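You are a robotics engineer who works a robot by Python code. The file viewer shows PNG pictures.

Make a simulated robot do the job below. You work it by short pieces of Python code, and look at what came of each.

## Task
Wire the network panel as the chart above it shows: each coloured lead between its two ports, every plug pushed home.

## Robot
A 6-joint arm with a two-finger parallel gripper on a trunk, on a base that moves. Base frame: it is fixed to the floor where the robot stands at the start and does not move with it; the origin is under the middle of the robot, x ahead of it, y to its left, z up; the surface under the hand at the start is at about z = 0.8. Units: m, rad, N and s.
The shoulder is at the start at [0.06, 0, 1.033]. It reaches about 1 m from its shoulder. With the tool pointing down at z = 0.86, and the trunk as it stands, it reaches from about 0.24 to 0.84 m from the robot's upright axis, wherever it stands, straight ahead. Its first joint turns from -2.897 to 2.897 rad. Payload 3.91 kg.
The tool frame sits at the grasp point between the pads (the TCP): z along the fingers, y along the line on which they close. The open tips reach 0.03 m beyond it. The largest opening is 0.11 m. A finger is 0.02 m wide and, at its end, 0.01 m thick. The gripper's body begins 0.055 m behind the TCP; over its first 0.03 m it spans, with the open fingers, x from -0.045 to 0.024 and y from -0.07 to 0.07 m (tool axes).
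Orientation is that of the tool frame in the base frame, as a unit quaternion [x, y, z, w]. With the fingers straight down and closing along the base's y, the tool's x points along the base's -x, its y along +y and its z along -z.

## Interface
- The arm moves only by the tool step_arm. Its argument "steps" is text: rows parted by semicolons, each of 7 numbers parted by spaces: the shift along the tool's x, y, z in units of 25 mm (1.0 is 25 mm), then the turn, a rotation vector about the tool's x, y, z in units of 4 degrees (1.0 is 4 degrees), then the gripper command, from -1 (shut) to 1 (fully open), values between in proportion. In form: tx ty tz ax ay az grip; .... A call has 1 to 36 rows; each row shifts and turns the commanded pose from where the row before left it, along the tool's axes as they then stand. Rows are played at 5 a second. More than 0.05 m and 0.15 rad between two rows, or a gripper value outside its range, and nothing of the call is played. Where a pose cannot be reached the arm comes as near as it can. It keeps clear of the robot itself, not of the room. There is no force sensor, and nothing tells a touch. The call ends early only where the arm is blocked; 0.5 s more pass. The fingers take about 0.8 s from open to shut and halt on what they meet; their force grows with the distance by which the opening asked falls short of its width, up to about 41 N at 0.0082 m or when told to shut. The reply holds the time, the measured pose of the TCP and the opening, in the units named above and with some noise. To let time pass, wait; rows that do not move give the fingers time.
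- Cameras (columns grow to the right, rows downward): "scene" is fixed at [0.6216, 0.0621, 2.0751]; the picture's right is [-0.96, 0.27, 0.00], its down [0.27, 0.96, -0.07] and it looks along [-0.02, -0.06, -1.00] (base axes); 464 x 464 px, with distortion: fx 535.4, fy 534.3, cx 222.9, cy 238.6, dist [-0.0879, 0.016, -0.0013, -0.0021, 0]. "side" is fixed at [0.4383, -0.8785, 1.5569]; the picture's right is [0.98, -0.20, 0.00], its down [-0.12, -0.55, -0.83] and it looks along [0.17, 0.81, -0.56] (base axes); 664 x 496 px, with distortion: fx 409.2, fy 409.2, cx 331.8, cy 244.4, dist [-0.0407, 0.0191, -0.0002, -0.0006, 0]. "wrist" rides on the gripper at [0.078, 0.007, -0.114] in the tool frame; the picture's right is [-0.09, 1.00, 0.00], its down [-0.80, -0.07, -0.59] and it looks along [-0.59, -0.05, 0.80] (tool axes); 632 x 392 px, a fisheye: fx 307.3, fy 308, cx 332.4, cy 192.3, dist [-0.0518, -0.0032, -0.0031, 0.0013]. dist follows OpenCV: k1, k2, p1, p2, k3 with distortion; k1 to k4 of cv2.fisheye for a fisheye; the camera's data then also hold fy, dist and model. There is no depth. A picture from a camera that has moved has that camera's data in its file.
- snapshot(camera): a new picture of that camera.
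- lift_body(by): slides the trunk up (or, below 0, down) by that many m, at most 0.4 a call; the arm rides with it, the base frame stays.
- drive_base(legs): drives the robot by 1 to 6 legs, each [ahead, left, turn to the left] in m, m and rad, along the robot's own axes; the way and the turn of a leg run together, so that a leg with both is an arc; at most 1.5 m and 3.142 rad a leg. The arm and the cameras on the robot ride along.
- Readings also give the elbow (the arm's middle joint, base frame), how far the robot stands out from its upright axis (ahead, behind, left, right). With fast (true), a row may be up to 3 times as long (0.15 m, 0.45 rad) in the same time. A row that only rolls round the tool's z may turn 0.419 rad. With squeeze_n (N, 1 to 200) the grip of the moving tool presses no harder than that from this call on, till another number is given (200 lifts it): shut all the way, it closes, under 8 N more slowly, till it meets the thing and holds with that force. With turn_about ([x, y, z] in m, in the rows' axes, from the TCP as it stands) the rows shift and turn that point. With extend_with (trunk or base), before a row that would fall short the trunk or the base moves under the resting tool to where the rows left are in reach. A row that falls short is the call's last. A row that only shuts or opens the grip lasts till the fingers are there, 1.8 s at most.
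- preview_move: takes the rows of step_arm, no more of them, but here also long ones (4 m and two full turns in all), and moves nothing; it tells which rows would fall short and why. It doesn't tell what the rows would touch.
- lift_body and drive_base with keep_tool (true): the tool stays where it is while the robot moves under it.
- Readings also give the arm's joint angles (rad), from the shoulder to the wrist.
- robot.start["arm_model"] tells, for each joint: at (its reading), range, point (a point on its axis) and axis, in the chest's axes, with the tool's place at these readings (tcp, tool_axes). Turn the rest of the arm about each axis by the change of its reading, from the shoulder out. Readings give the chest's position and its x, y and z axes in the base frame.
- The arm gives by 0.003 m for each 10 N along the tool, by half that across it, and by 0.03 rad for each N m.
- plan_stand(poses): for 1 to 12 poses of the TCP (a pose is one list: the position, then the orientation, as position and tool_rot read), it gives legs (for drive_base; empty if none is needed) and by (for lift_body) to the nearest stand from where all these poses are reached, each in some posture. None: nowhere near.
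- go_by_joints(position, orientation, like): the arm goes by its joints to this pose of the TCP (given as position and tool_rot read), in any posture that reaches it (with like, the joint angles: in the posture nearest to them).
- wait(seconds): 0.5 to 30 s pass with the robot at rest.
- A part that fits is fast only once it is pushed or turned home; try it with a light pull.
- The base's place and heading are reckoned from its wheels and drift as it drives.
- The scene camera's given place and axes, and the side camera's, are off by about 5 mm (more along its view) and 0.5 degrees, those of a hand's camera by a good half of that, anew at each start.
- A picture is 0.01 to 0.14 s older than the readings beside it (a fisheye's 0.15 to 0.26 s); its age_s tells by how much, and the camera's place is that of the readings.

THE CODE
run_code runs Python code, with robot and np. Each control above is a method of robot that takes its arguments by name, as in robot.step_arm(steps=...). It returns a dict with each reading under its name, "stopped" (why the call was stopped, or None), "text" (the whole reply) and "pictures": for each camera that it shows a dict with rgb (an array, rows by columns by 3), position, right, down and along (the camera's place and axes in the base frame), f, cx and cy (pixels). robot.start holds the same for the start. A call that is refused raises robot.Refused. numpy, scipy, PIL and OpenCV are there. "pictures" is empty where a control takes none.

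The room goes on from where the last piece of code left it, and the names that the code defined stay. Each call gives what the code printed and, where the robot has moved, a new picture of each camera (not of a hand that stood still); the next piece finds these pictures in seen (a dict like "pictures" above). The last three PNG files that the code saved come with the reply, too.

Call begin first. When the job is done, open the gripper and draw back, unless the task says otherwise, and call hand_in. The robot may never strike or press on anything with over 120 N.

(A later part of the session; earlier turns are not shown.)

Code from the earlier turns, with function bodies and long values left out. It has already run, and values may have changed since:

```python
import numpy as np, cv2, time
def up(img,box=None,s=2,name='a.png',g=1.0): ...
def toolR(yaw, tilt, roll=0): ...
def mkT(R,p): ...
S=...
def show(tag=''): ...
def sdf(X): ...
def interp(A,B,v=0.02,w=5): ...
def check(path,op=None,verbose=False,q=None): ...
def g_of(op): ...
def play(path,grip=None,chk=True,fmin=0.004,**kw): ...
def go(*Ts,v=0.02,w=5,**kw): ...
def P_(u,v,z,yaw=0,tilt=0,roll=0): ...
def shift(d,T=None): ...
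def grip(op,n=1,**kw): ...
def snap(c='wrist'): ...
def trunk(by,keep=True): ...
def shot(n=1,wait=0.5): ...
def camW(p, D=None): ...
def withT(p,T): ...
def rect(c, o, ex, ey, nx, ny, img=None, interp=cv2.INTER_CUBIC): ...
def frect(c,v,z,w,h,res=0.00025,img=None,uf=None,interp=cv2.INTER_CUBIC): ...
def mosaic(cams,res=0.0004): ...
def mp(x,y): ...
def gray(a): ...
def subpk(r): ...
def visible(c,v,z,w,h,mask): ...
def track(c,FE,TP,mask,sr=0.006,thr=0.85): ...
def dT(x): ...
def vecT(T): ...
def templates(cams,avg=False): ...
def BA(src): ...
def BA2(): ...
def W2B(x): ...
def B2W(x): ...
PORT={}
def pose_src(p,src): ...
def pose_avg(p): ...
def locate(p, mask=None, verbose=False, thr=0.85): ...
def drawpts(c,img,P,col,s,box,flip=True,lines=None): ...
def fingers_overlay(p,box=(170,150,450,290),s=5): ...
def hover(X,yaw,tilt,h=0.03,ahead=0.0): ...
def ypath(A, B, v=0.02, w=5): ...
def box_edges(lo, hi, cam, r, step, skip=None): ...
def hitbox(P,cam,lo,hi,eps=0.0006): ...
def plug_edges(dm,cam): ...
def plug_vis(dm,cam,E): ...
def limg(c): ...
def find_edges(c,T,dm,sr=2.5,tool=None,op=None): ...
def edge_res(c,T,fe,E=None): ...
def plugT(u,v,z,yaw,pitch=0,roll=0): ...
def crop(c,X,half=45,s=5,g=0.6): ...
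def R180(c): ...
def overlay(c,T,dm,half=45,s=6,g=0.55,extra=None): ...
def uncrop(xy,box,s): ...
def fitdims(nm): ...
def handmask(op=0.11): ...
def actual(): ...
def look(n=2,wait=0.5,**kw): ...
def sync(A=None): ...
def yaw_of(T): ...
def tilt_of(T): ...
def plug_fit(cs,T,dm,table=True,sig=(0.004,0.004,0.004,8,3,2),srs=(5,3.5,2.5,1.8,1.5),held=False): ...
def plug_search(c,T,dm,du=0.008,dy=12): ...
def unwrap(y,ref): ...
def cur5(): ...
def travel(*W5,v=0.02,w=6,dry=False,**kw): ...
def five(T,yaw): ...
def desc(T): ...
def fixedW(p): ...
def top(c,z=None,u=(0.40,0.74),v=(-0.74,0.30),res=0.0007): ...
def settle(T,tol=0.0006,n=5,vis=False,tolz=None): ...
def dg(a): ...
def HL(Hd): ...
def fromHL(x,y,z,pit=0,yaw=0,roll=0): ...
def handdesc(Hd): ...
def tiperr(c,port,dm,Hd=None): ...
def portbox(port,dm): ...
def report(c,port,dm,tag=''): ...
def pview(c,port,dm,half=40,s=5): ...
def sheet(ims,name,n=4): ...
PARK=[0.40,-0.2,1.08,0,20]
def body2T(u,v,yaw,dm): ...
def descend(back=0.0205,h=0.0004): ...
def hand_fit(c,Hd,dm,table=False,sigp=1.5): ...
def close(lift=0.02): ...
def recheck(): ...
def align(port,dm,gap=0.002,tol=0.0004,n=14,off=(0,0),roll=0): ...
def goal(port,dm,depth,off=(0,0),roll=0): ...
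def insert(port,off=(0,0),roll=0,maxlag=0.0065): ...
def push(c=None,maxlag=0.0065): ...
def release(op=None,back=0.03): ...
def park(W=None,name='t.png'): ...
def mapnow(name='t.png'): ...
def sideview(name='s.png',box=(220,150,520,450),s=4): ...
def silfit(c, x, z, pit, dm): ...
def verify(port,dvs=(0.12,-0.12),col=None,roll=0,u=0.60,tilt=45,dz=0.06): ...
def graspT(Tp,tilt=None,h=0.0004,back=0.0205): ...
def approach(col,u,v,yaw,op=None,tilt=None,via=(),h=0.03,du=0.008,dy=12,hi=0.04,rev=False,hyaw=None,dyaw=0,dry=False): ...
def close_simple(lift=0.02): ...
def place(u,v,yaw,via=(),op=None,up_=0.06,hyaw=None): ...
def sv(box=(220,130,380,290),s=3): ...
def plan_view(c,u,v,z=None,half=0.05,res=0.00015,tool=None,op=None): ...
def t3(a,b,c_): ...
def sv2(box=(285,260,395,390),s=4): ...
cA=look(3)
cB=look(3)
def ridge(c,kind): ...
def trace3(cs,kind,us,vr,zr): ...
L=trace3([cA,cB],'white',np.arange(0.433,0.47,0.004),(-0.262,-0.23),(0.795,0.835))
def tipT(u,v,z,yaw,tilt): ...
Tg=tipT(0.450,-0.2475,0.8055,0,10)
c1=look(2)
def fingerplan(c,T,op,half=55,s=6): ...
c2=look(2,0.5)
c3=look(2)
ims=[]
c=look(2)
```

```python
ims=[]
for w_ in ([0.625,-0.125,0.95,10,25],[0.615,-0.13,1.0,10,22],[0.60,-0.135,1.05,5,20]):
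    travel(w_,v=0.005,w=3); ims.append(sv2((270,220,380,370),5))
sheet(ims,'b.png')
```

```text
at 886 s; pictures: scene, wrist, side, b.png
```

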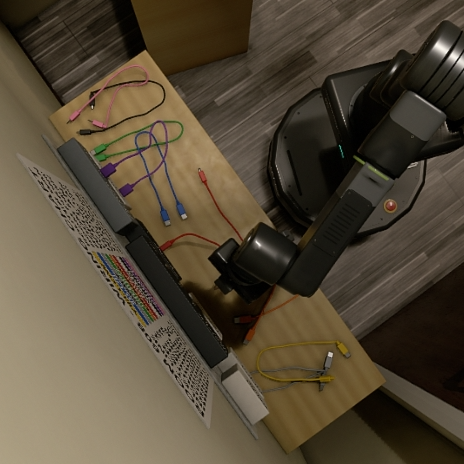

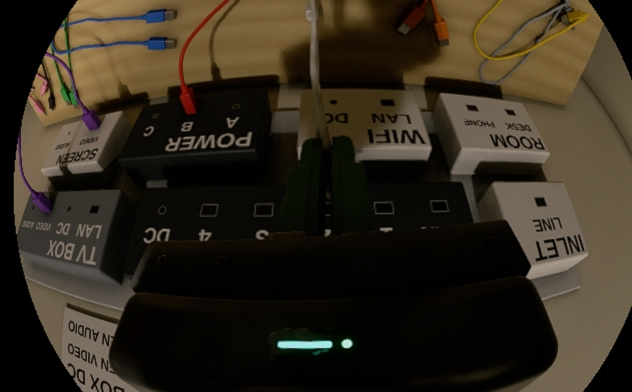

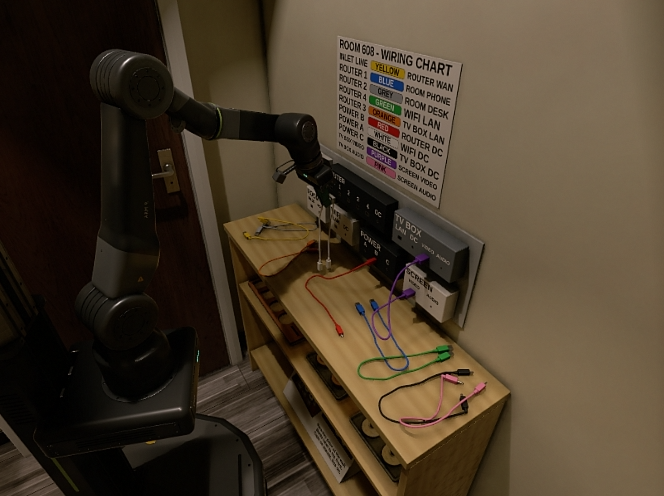

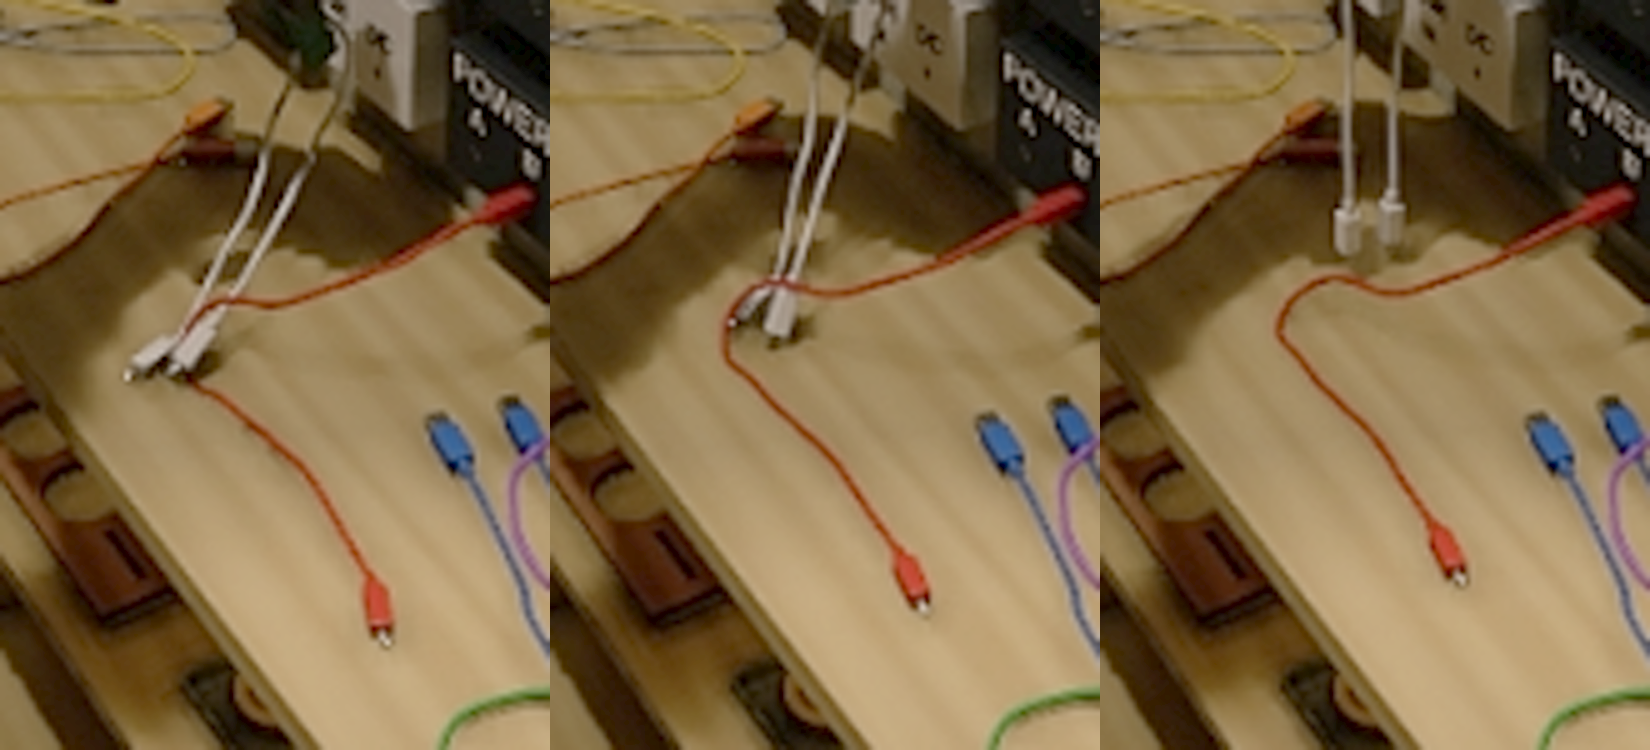

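```python
show()
for n in ['scene','side','wrist']:
    r=robot.snapshot(camera=n)
    seen[n]=r['pictures'][n]
from PIL import Image
import inspect
for n in ['scene','side','wrist']:
    im=Image.fromarray(seen[n]['rgb']); im=im.resize((im.width*2,im.height*2),Image.LANCZOS); im.save(n+'_now.png')
import glob
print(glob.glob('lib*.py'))
```

```text
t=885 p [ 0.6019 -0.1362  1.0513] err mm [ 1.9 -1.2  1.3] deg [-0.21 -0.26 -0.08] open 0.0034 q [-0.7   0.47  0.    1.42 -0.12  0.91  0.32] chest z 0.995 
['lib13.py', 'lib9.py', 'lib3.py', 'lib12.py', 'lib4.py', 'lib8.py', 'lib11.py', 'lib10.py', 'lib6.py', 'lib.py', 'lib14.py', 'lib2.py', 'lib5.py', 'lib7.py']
at 886 s; pictures: scene_now.png, side_now.png, wrist_now.png
```

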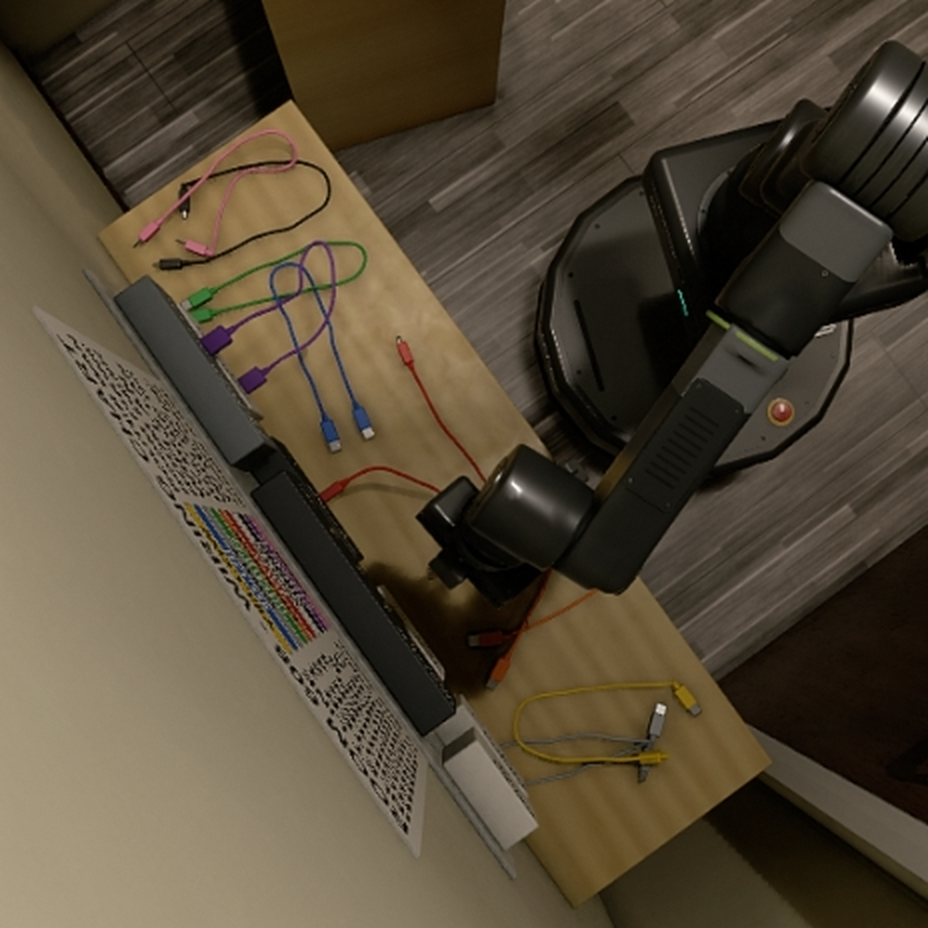

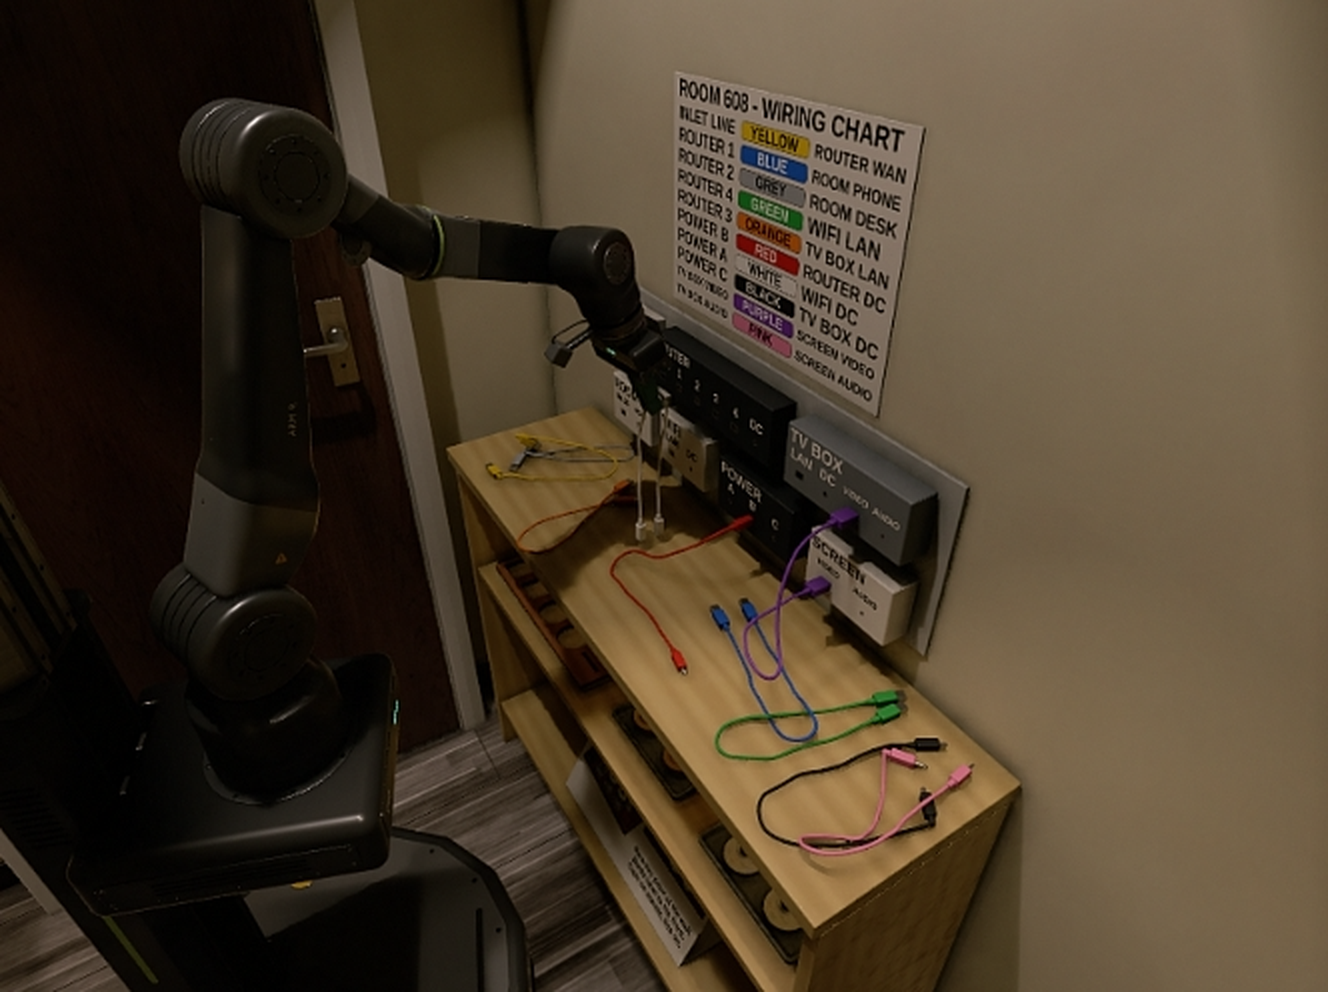

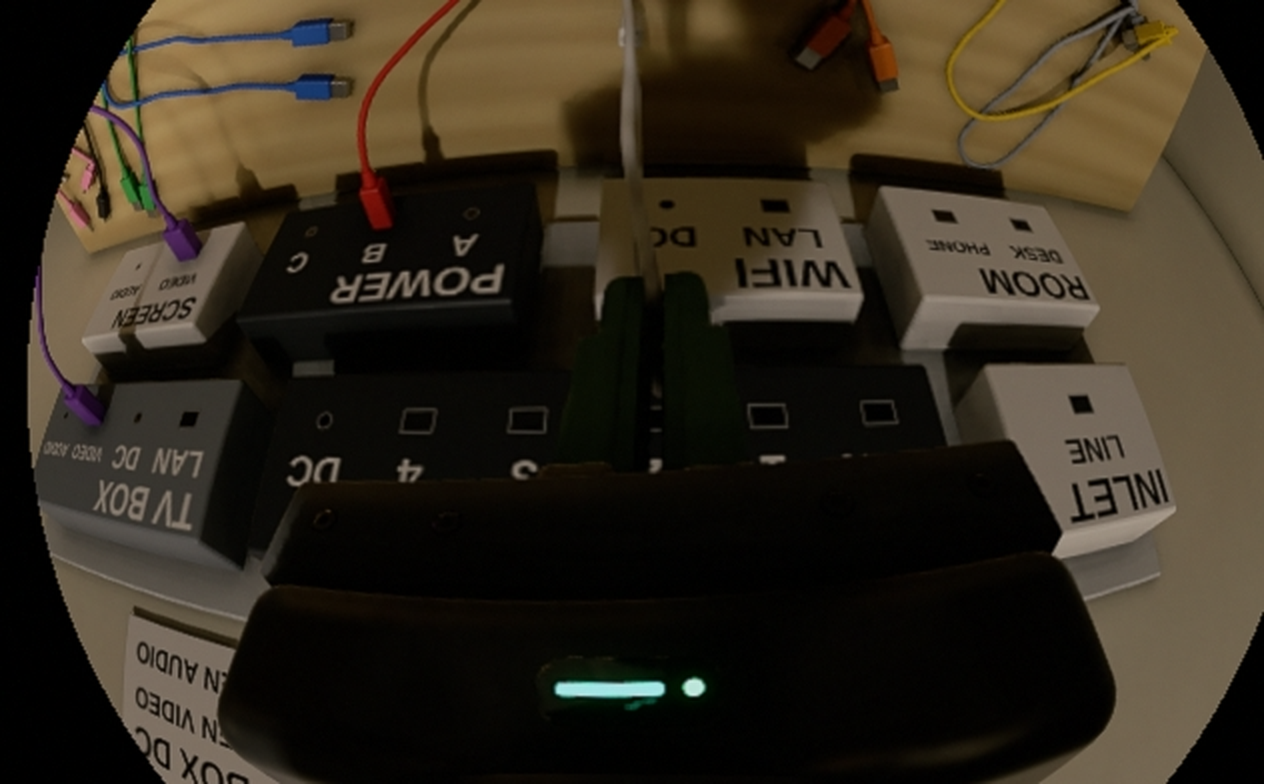

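```python
import re,glob
fs=sorted(glob.glob('lib*.py'),key=lambda s:int(re.sub(r'\D','',s) or 1))
src=''.join(open(f).read()+'\n' for f in fs)
def getdef(n):
    m=list(re.finditer(r'^def '+n+r'\(.*?(?=^\S)',src+'\nX',re.S|re.M))
    return m[-1].group(0) if m else '# none '+n+'\n'
for n in ['P_','toolR','go','travel','five','shift','sync','settle','grip','trunk','look','tipT','fingerplan','sv2','plan_view','fromHL','HL','tiperr','report','pview']:
    print(getdef(n),end='')
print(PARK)
```

```text
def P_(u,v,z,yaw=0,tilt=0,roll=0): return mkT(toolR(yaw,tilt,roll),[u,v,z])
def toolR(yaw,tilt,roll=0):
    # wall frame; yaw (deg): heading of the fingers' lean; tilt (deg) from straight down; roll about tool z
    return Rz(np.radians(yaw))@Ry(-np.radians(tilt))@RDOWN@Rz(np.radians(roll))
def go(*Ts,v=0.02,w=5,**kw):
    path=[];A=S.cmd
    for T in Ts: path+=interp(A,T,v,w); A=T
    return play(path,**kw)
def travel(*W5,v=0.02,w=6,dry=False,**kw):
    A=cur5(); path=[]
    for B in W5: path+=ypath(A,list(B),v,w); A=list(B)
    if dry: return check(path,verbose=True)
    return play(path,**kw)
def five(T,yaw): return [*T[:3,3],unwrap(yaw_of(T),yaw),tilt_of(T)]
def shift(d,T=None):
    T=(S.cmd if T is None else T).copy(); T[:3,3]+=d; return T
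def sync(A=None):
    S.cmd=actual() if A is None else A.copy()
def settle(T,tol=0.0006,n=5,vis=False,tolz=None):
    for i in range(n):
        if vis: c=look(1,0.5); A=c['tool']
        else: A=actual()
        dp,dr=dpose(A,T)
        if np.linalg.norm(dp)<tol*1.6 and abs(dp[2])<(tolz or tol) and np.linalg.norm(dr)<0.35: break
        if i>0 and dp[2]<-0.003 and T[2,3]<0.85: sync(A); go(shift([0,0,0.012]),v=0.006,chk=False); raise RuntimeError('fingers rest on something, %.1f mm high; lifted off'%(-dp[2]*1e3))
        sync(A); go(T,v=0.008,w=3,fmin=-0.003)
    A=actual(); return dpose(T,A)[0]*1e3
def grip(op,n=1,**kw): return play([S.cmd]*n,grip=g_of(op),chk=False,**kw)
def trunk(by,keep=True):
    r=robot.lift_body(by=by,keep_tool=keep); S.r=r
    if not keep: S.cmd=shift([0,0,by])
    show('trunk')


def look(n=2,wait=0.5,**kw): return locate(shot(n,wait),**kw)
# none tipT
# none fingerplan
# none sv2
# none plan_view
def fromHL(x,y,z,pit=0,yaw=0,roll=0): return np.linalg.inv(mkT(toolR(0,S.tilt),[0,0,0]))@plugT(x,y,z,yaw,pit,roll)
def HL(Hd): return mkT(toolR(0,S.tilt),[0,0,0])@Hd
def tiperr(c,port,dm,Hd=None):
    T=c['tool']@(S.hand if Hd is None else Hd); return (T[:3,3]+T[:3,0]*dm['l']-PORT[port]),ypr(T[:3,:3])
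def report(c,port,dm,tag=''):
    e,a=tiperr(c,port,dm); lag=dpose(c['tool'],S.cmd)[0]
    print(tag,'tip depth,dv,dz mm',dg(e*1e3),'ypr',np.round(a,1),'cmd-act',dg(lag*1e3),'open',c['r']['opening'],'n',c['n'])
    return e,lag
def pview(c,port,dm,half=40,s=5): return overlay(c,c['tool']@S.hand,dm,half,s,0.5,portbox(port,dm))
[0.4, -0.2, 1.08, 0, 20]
at 886 s; pictures: none, as the robot has not moved
```

```python
sync()
for u in (0.61,0.62,0.63):
    try: print(u,travel([0.595,-0.13,1.065,5,20],[0.595,-0.115,1.065,-60,15],[u,-0.105,1.05,-60,15],[u-0.03,-0.12,1.0,-60,15],dry=True))
    except Exception as e: print(u,e)
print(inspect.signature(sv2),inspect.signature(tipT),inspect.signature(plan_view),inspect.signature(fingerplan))
travel([0.595,-0.13,1.065,5,20],[0.595,-0.115,1.065,-60,15],v=0.01,w=4)
S.r=robot.wait(seconds=1.0); show()
c=look(1)
sheet([sv((250,150,410,310),4),up(R180(c),(166,100,466,391),2,None,0.6)],'a.png',2)
```

```text
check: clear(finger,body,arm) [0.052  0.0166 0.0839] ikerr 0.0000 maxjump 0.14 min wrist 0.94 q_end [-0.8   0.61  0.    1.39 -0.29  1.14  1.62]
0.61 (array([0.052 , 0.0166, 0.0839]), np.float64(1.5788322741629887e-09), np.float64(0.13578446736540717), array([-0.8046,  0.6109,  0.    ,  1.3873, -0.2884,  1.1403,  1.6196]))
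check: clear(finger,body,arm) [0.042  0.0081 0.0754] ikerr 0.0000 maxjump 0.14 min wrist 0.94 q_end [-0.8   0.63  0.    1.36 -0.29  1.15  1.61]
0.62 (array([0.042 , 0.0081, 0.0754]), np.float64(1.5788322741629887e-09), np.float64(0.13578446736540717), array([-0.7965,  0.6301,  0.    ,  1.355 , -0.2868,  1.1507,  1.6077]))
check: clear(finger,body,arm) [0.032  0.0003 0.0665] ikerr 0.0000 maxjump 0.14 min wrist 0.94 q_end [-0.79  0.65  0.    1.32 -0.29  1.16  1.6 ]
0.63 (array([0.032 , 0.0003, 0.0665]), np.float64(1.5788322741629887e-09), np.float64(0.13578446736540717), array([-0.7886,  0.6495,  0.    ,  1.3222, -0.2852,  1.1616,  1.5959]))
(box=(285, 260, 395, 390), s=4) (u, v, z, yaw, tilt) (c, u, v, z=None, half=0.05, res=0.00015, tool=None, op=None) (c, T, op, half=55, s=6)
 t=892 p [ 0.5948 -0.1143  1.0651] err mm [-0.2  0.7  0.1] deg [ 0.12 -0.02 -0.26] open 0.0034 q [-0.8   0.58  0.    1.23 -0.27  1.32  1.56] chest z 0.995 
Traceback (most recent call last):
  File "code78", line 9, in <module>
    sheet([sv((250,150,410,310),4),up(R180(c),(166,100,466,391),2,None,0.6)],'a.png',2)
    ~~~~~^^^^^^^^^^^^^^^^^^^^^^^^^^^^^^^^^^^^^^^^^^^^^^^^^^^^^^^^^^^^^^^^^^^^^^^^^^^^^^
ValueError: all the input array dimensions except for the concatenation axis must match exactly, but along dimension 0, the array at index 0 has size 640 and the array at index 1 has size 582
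at 892 s; pictures: scene, wrist, side
```

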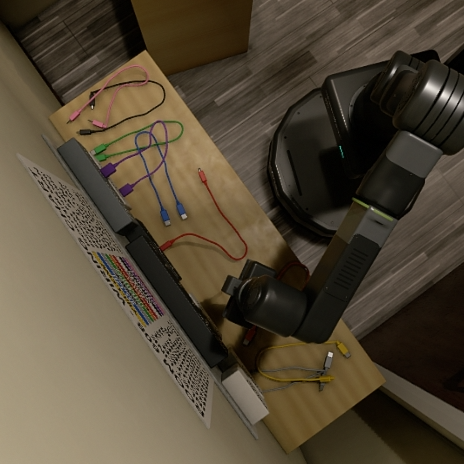

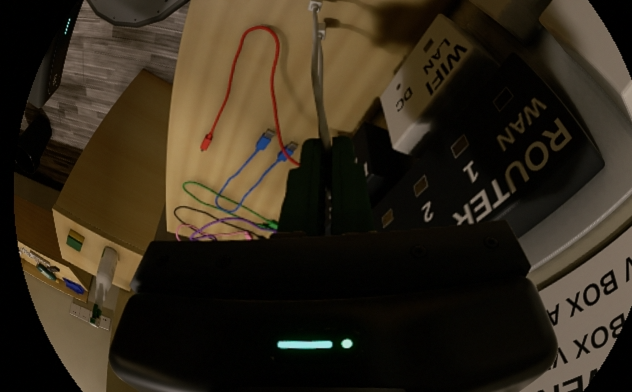

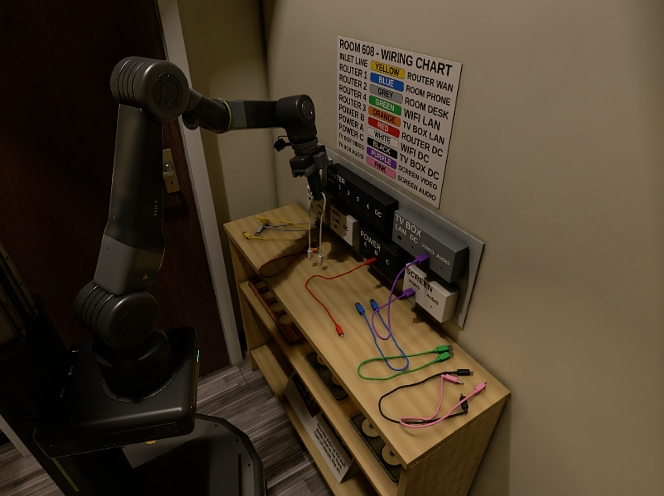

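```python
sync()
travel([0.612,-0.10,1.06,-60,15],[0.612,-0.10,1.045,-60,15],v=0.008)
S.r=robot.wait(seconds=1.0)
ims=[sv((270,190,370,290),5)]
travel([0.600,-0.107,1.030,-60,15],[0.575,-0.122,1.005,-60,15],v=0.005)
ims.append(sv((270,190,370,290),5))
travel([0.545,-0.14,0.97,-60,15],v=0.006)
ims.append(sv((270,190,370,290),5))
sheet(ims,'a.png',3); show()
```

```text
t=900 p [ 0.545  -0.142   0.9684] err mm [-0.  -2.  -1.6] deg [ 0.11 -0.01 -0.15] open 0.0034 q [-0.79  0.57  0.    1.56 -0.3   1.01  1.65] chest z 0.995
at 900 s; pictures: scene, wrist, side, a.png
```

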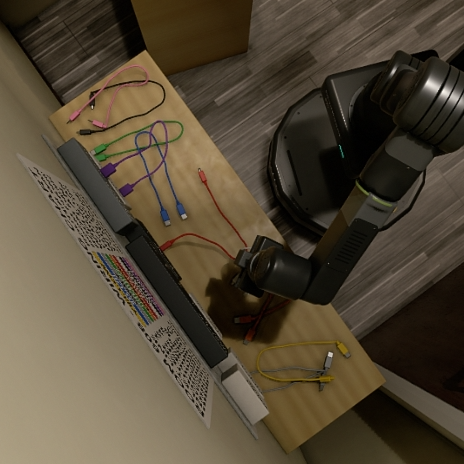

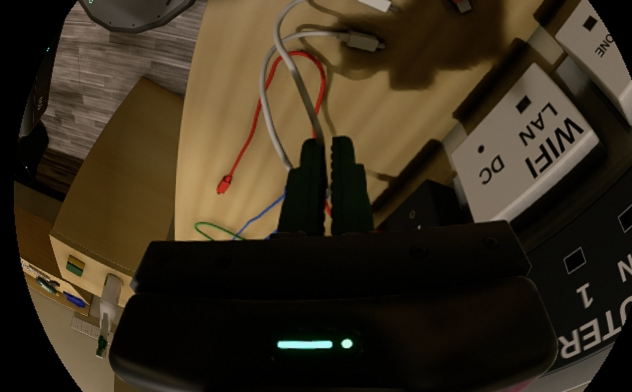

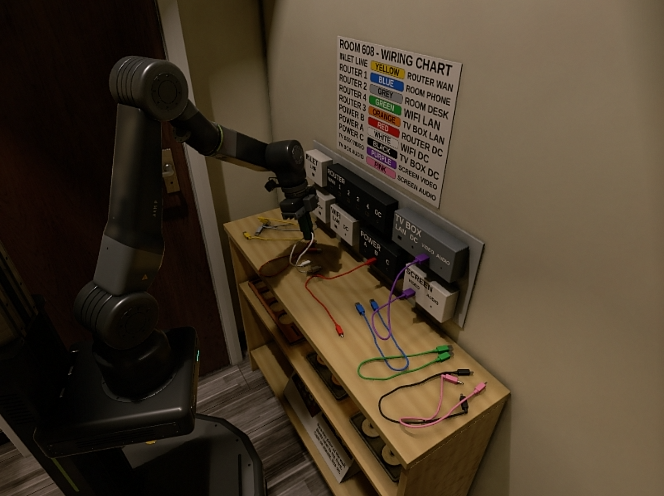

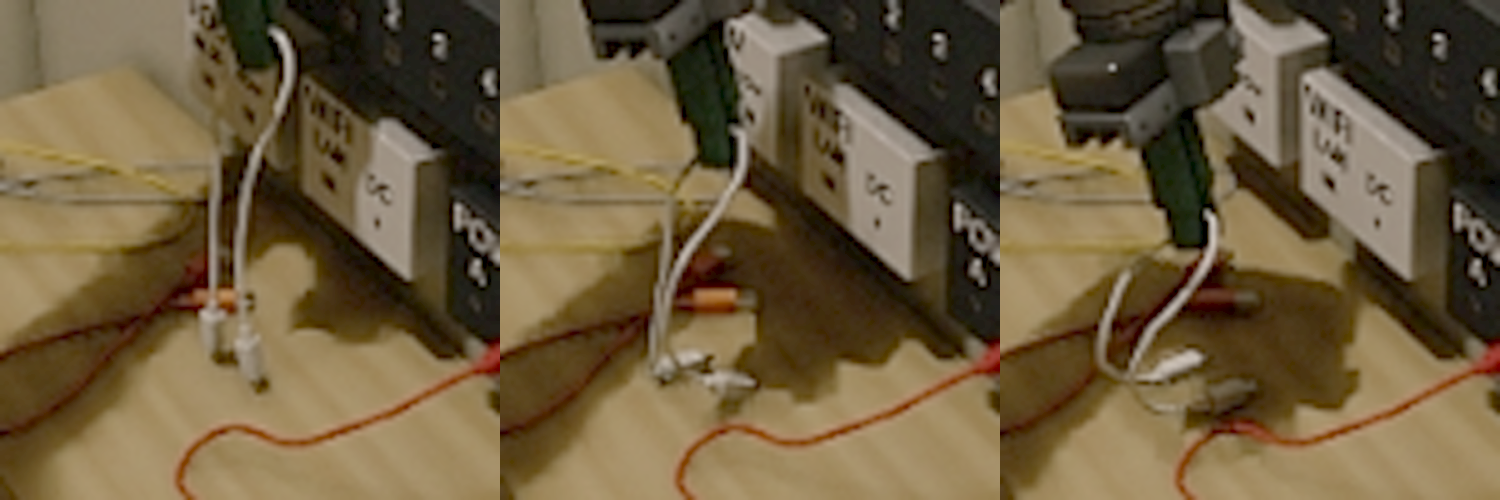

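```python
travel([0.50,-0.175,0.91,-60,15],[0.465,-0.22,0.85,-60,15],v=0.007)
ims=[sv((260,200,380,320),5)]
grip(0.03,squeeze_n=200); S.r=robot.wait(seconds=0.5)
ims.append(sv((260,200,380,320),5))
sync(); go(shift([0,0,0.08]),v=0.01)
ims.append(sv((260,200,380,320),5))
sheet(ims,'a.png',3)
park()
```

```text
at 912 s; pictures: scene, wrist, side, a.png, t.png
```

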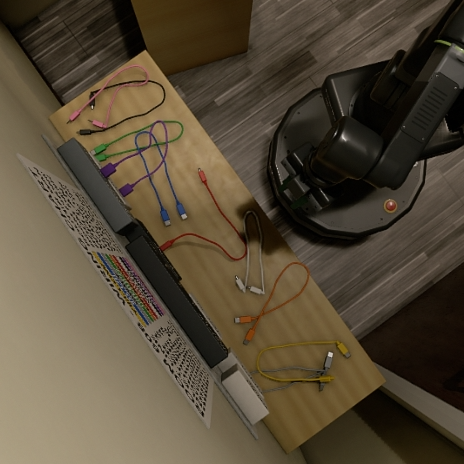

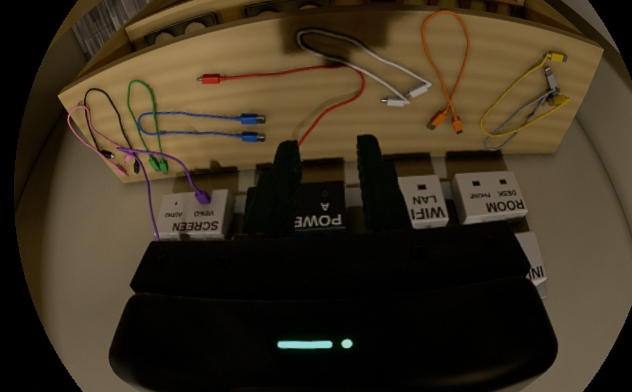

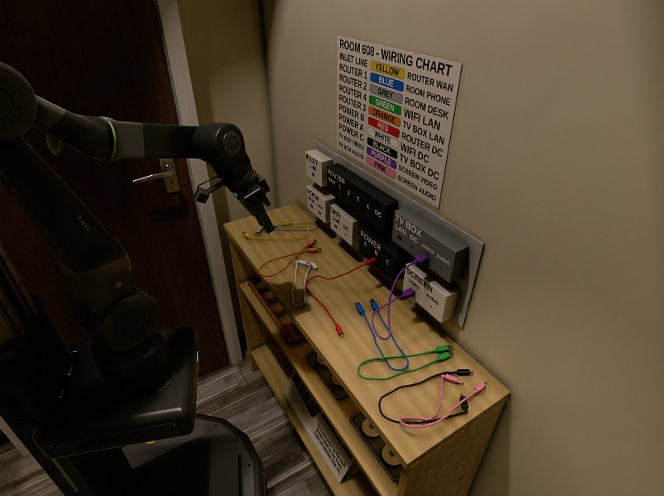

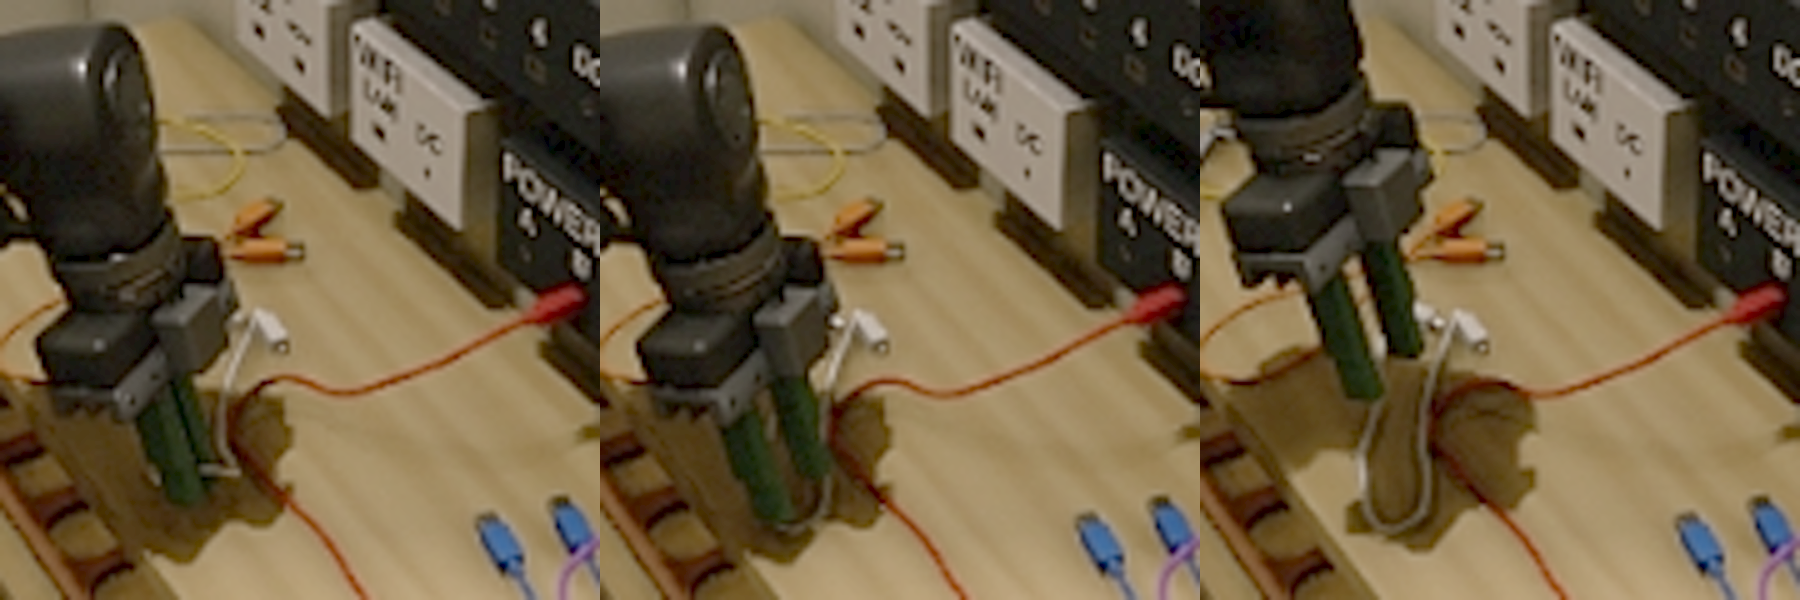

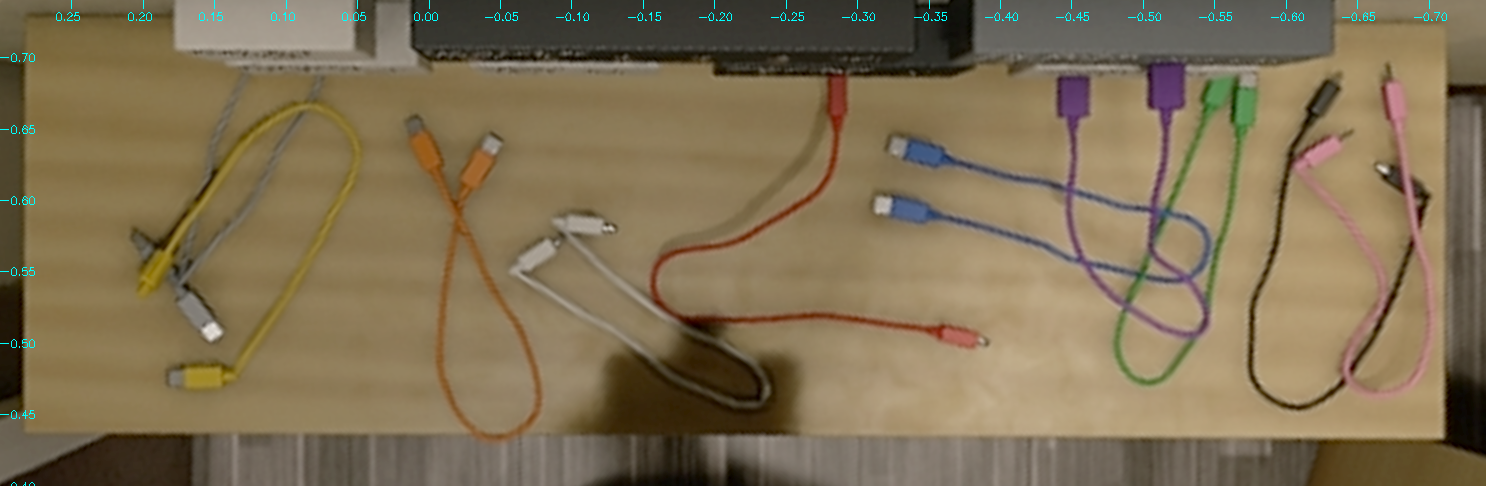

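```python
trunk(-0.11); sync()
approach('white',0.562,-0.075,-50,op=0.021,dry=True)
c=approach('white',0.562,-0.075,-50,op=0.021)
Gt=graspT(S.Tp,S.tilt)
a=plan_view(c,0.57,-0.095,tool=Gt,op=0.021)
print(a.shape,S.ims[0].shape)
def sheet2(ims,name='a.png',W=1950):
    rows=[];row=[];w=0
    for im in ims:
        if w+im.shape[1]>W and row: rows.append(row);row=[];w=0
        row.append(im);w+=im.shape[1]
    rows.append(row); Wm=max(sum(i.shape[1] for i in r) for r in rows); out=[]
    for r in rows:
        h=max(i.shape[0] for i in r); a=np.zeros((h,Wm,3),np.uint8); x=0
        for i in r: a[:i.shape[0],x:x+i.shape[1]]=i; x+=i.shape[1]
        out.append(a)
    Image.fromarray(np.vstack(out)).save(name)
sheet2([a,S.ims[0]])
```

```text
trunk t=914 p [ 0.4015 -0.1987  1.0794] err mm [ 1.5  1.3 -0.6] deg [-0.33 -0.05 -0.33] open 0.0296 q [-0.76 -0.09  0.    1.66 -0.15  1.26  0.44] chest z 0.8878 
check: clear(finger,body,arm) [0.0014 0.0613 0.1016] ikerr 0.0000 maxjump 0.11 min wrist 0.96 q_end [-1.01  0.69  0.    1.6  -0.71  0.96  1.98]
found [ 0.5665 -0.0882  0.8067] ypr [-58.3  -0.5  -0.5] q 29
(667, 667, 3) (450, 450, 3)
at 920 s; pictures: scene, wrist, side, a.png
```

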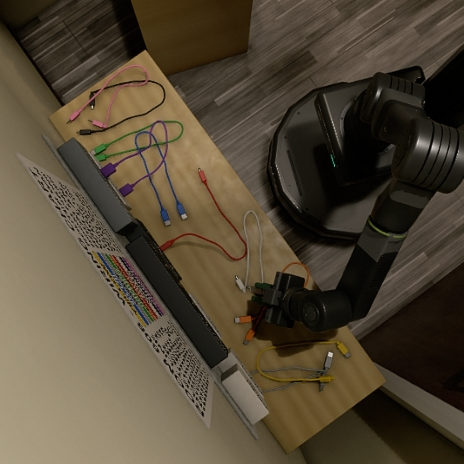

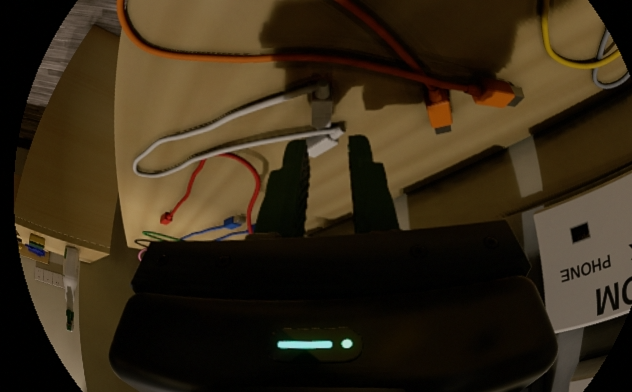

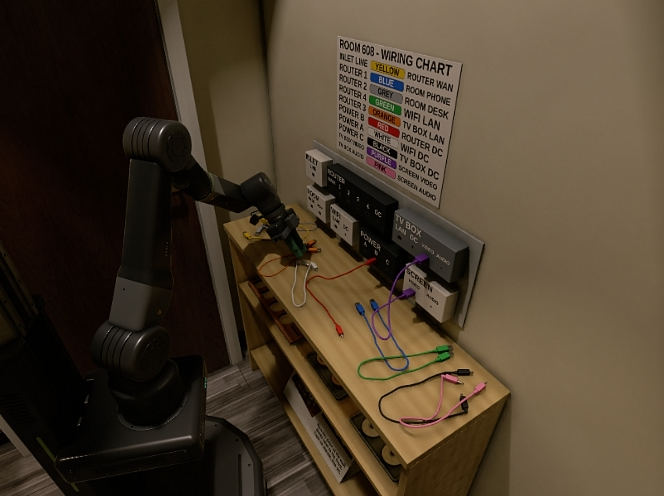

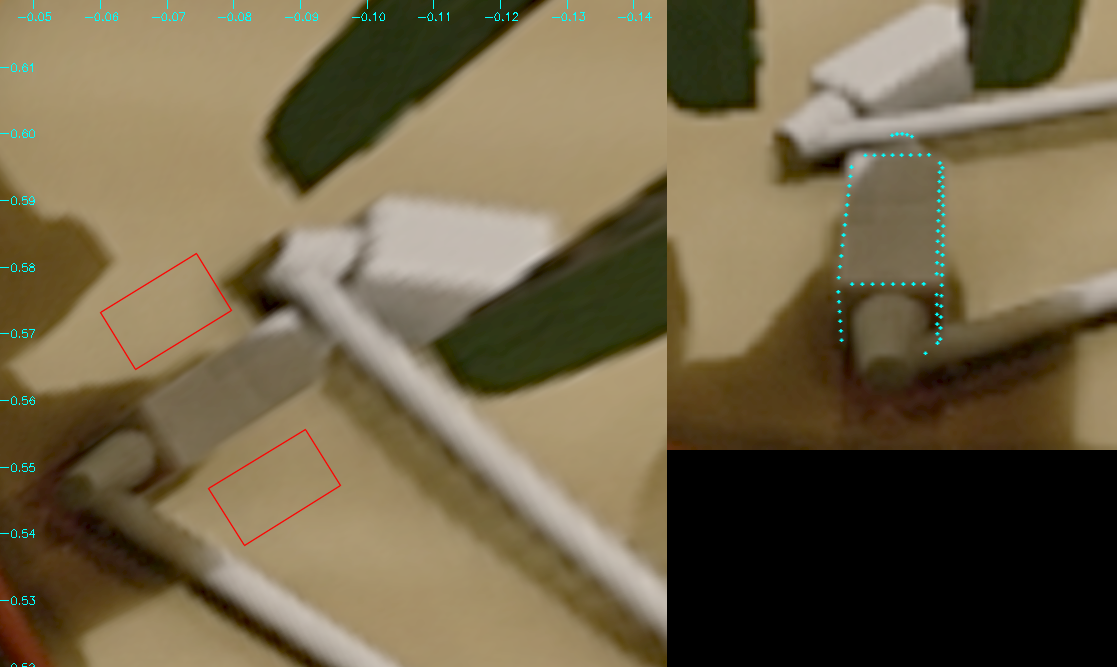

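```python
def close(lift=0.02,pull=0.0):
    dm=S.dm; S.hand=np.linalg.inv(S.cpre['tool'])@S.Tp; print('open ',handdesc(S.hand))
    grip(0.0); c=look(3,0.8); H1,q=hand_fit(c,S.hand,dm,True,0.7); print('shut ',handdesc(H1),'q %.0f'%q,'opening',S.r['opening']); S.ims.append(overlay(c,c['tool']@H1,dm,45,5))
    sync(); f=S.Tp[:3,0].copy(); f[2]=0
    if pull: go(shift([0,0,0.001]-f*pull),v=0.004,fmin=-0.003)
    go(shift([0,0,lift]),v=0.006,fmin=-0.003)
    c=look(3); H2,q=hand_fit(c,H1,dm,False,0.7); print('lift ',handdesc(H2),'q %.0f'%q,'opening',S.r['opening']); S.ims.append(overlay(c,c['tool']@H2,dm,45,5))
    S.hand=H2; S.H1=H1; S.H2=H2; S.clift=c; sync()
descend(); close(pull=0.015); sheet2(S.ims)
```

```text
low [ 0.5668 -0.0878  0.8069] ypr [-57.1  -0.3   2.4] q 59
at grasp, err mm [ 0.13 -0.12 -0.34]
pre [ 0.5672 -0.0877  0.8068] ypr [-56.5  -0.4  -2.3] q 26
open  [ 0.0279 -0.     -0.0253] ypr [ 0.3 -0.5 -2.6]
shut  [ 0.0288  0.     -0.0258] ypr [-0.  -0.3  0. ] q 29 opening 0.0108
lift  [ 0.0287  0.     -0.0245] ypr [-0.   0.8  0. ] q 31 opening 0.0108
at 929 s; pictures: scene, wrist, side, a.png
```

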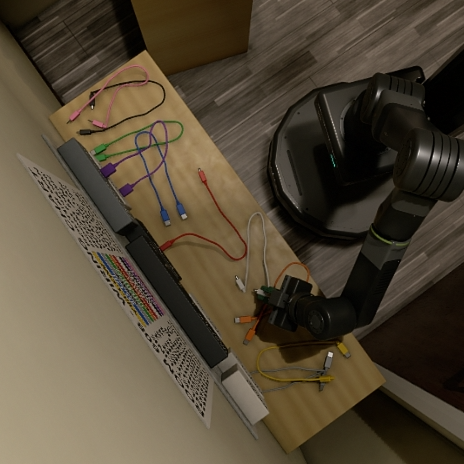

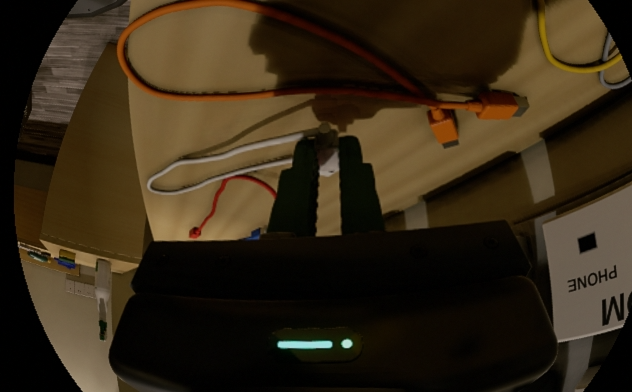

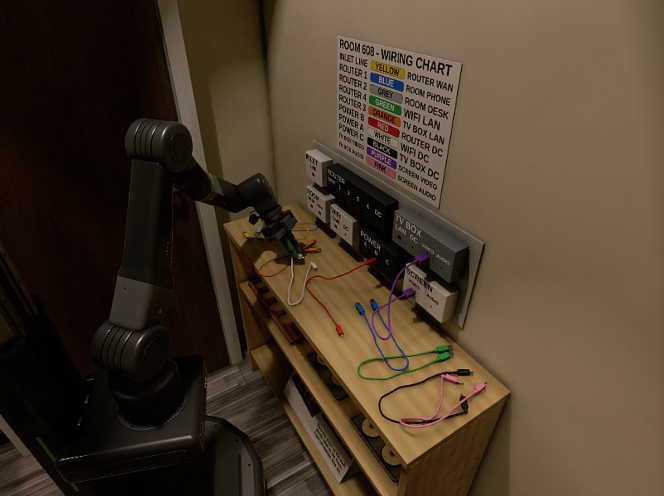

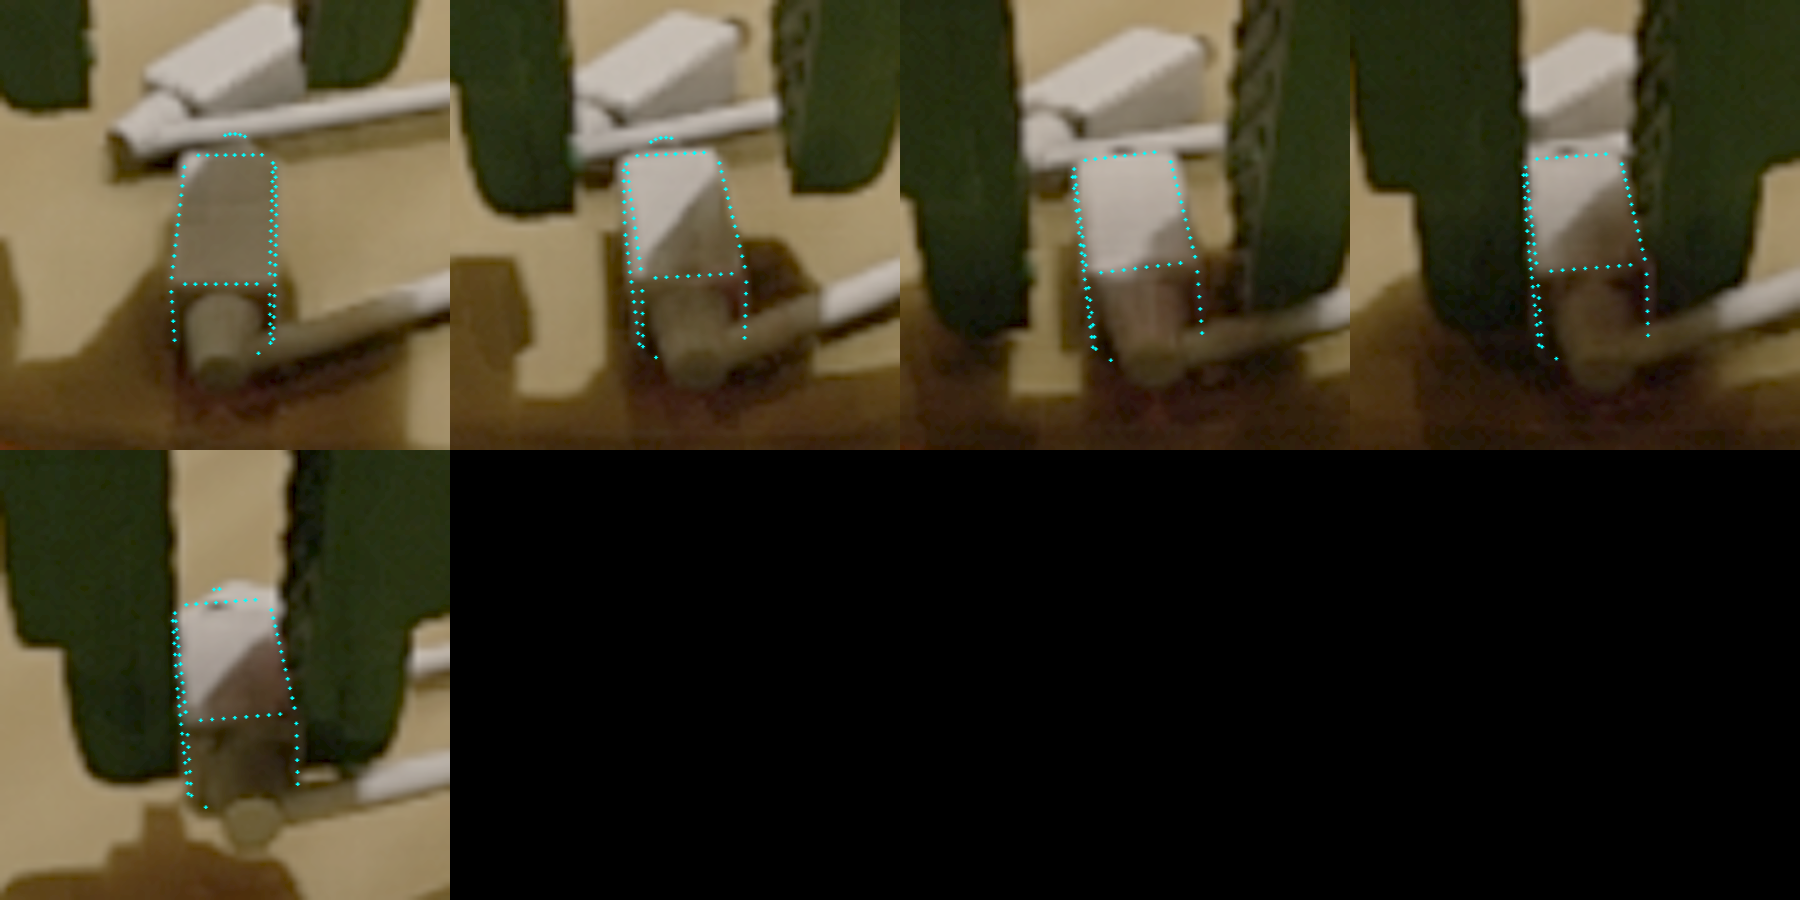

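```python
S.hand=fromHL(0.029,0.0001,-0.0258,-0.3)
def pre(port,via=(),u=0.60,dz=0.028,yaw=0):
    sync(); travel(*via,[u,PORT[port][1],PORT[port][2]+dz,yaw,S.tilt],v=0.012,w=5); return recheck()
c,H=pre('PA',via=[[0.54,-0.07,0.925,-50,32],[0.56,-0.15,0.93,-10,32]])
sheet2(S.ims+[sv((260,200,400,330),4)])
```

```text
held  [ 0.0289  0.0001 -0.0255] ypr [0.  0.5 0. ] q 23 opening 0.0108
at 934 s; pictures: scene, wrist, side, a.png
```

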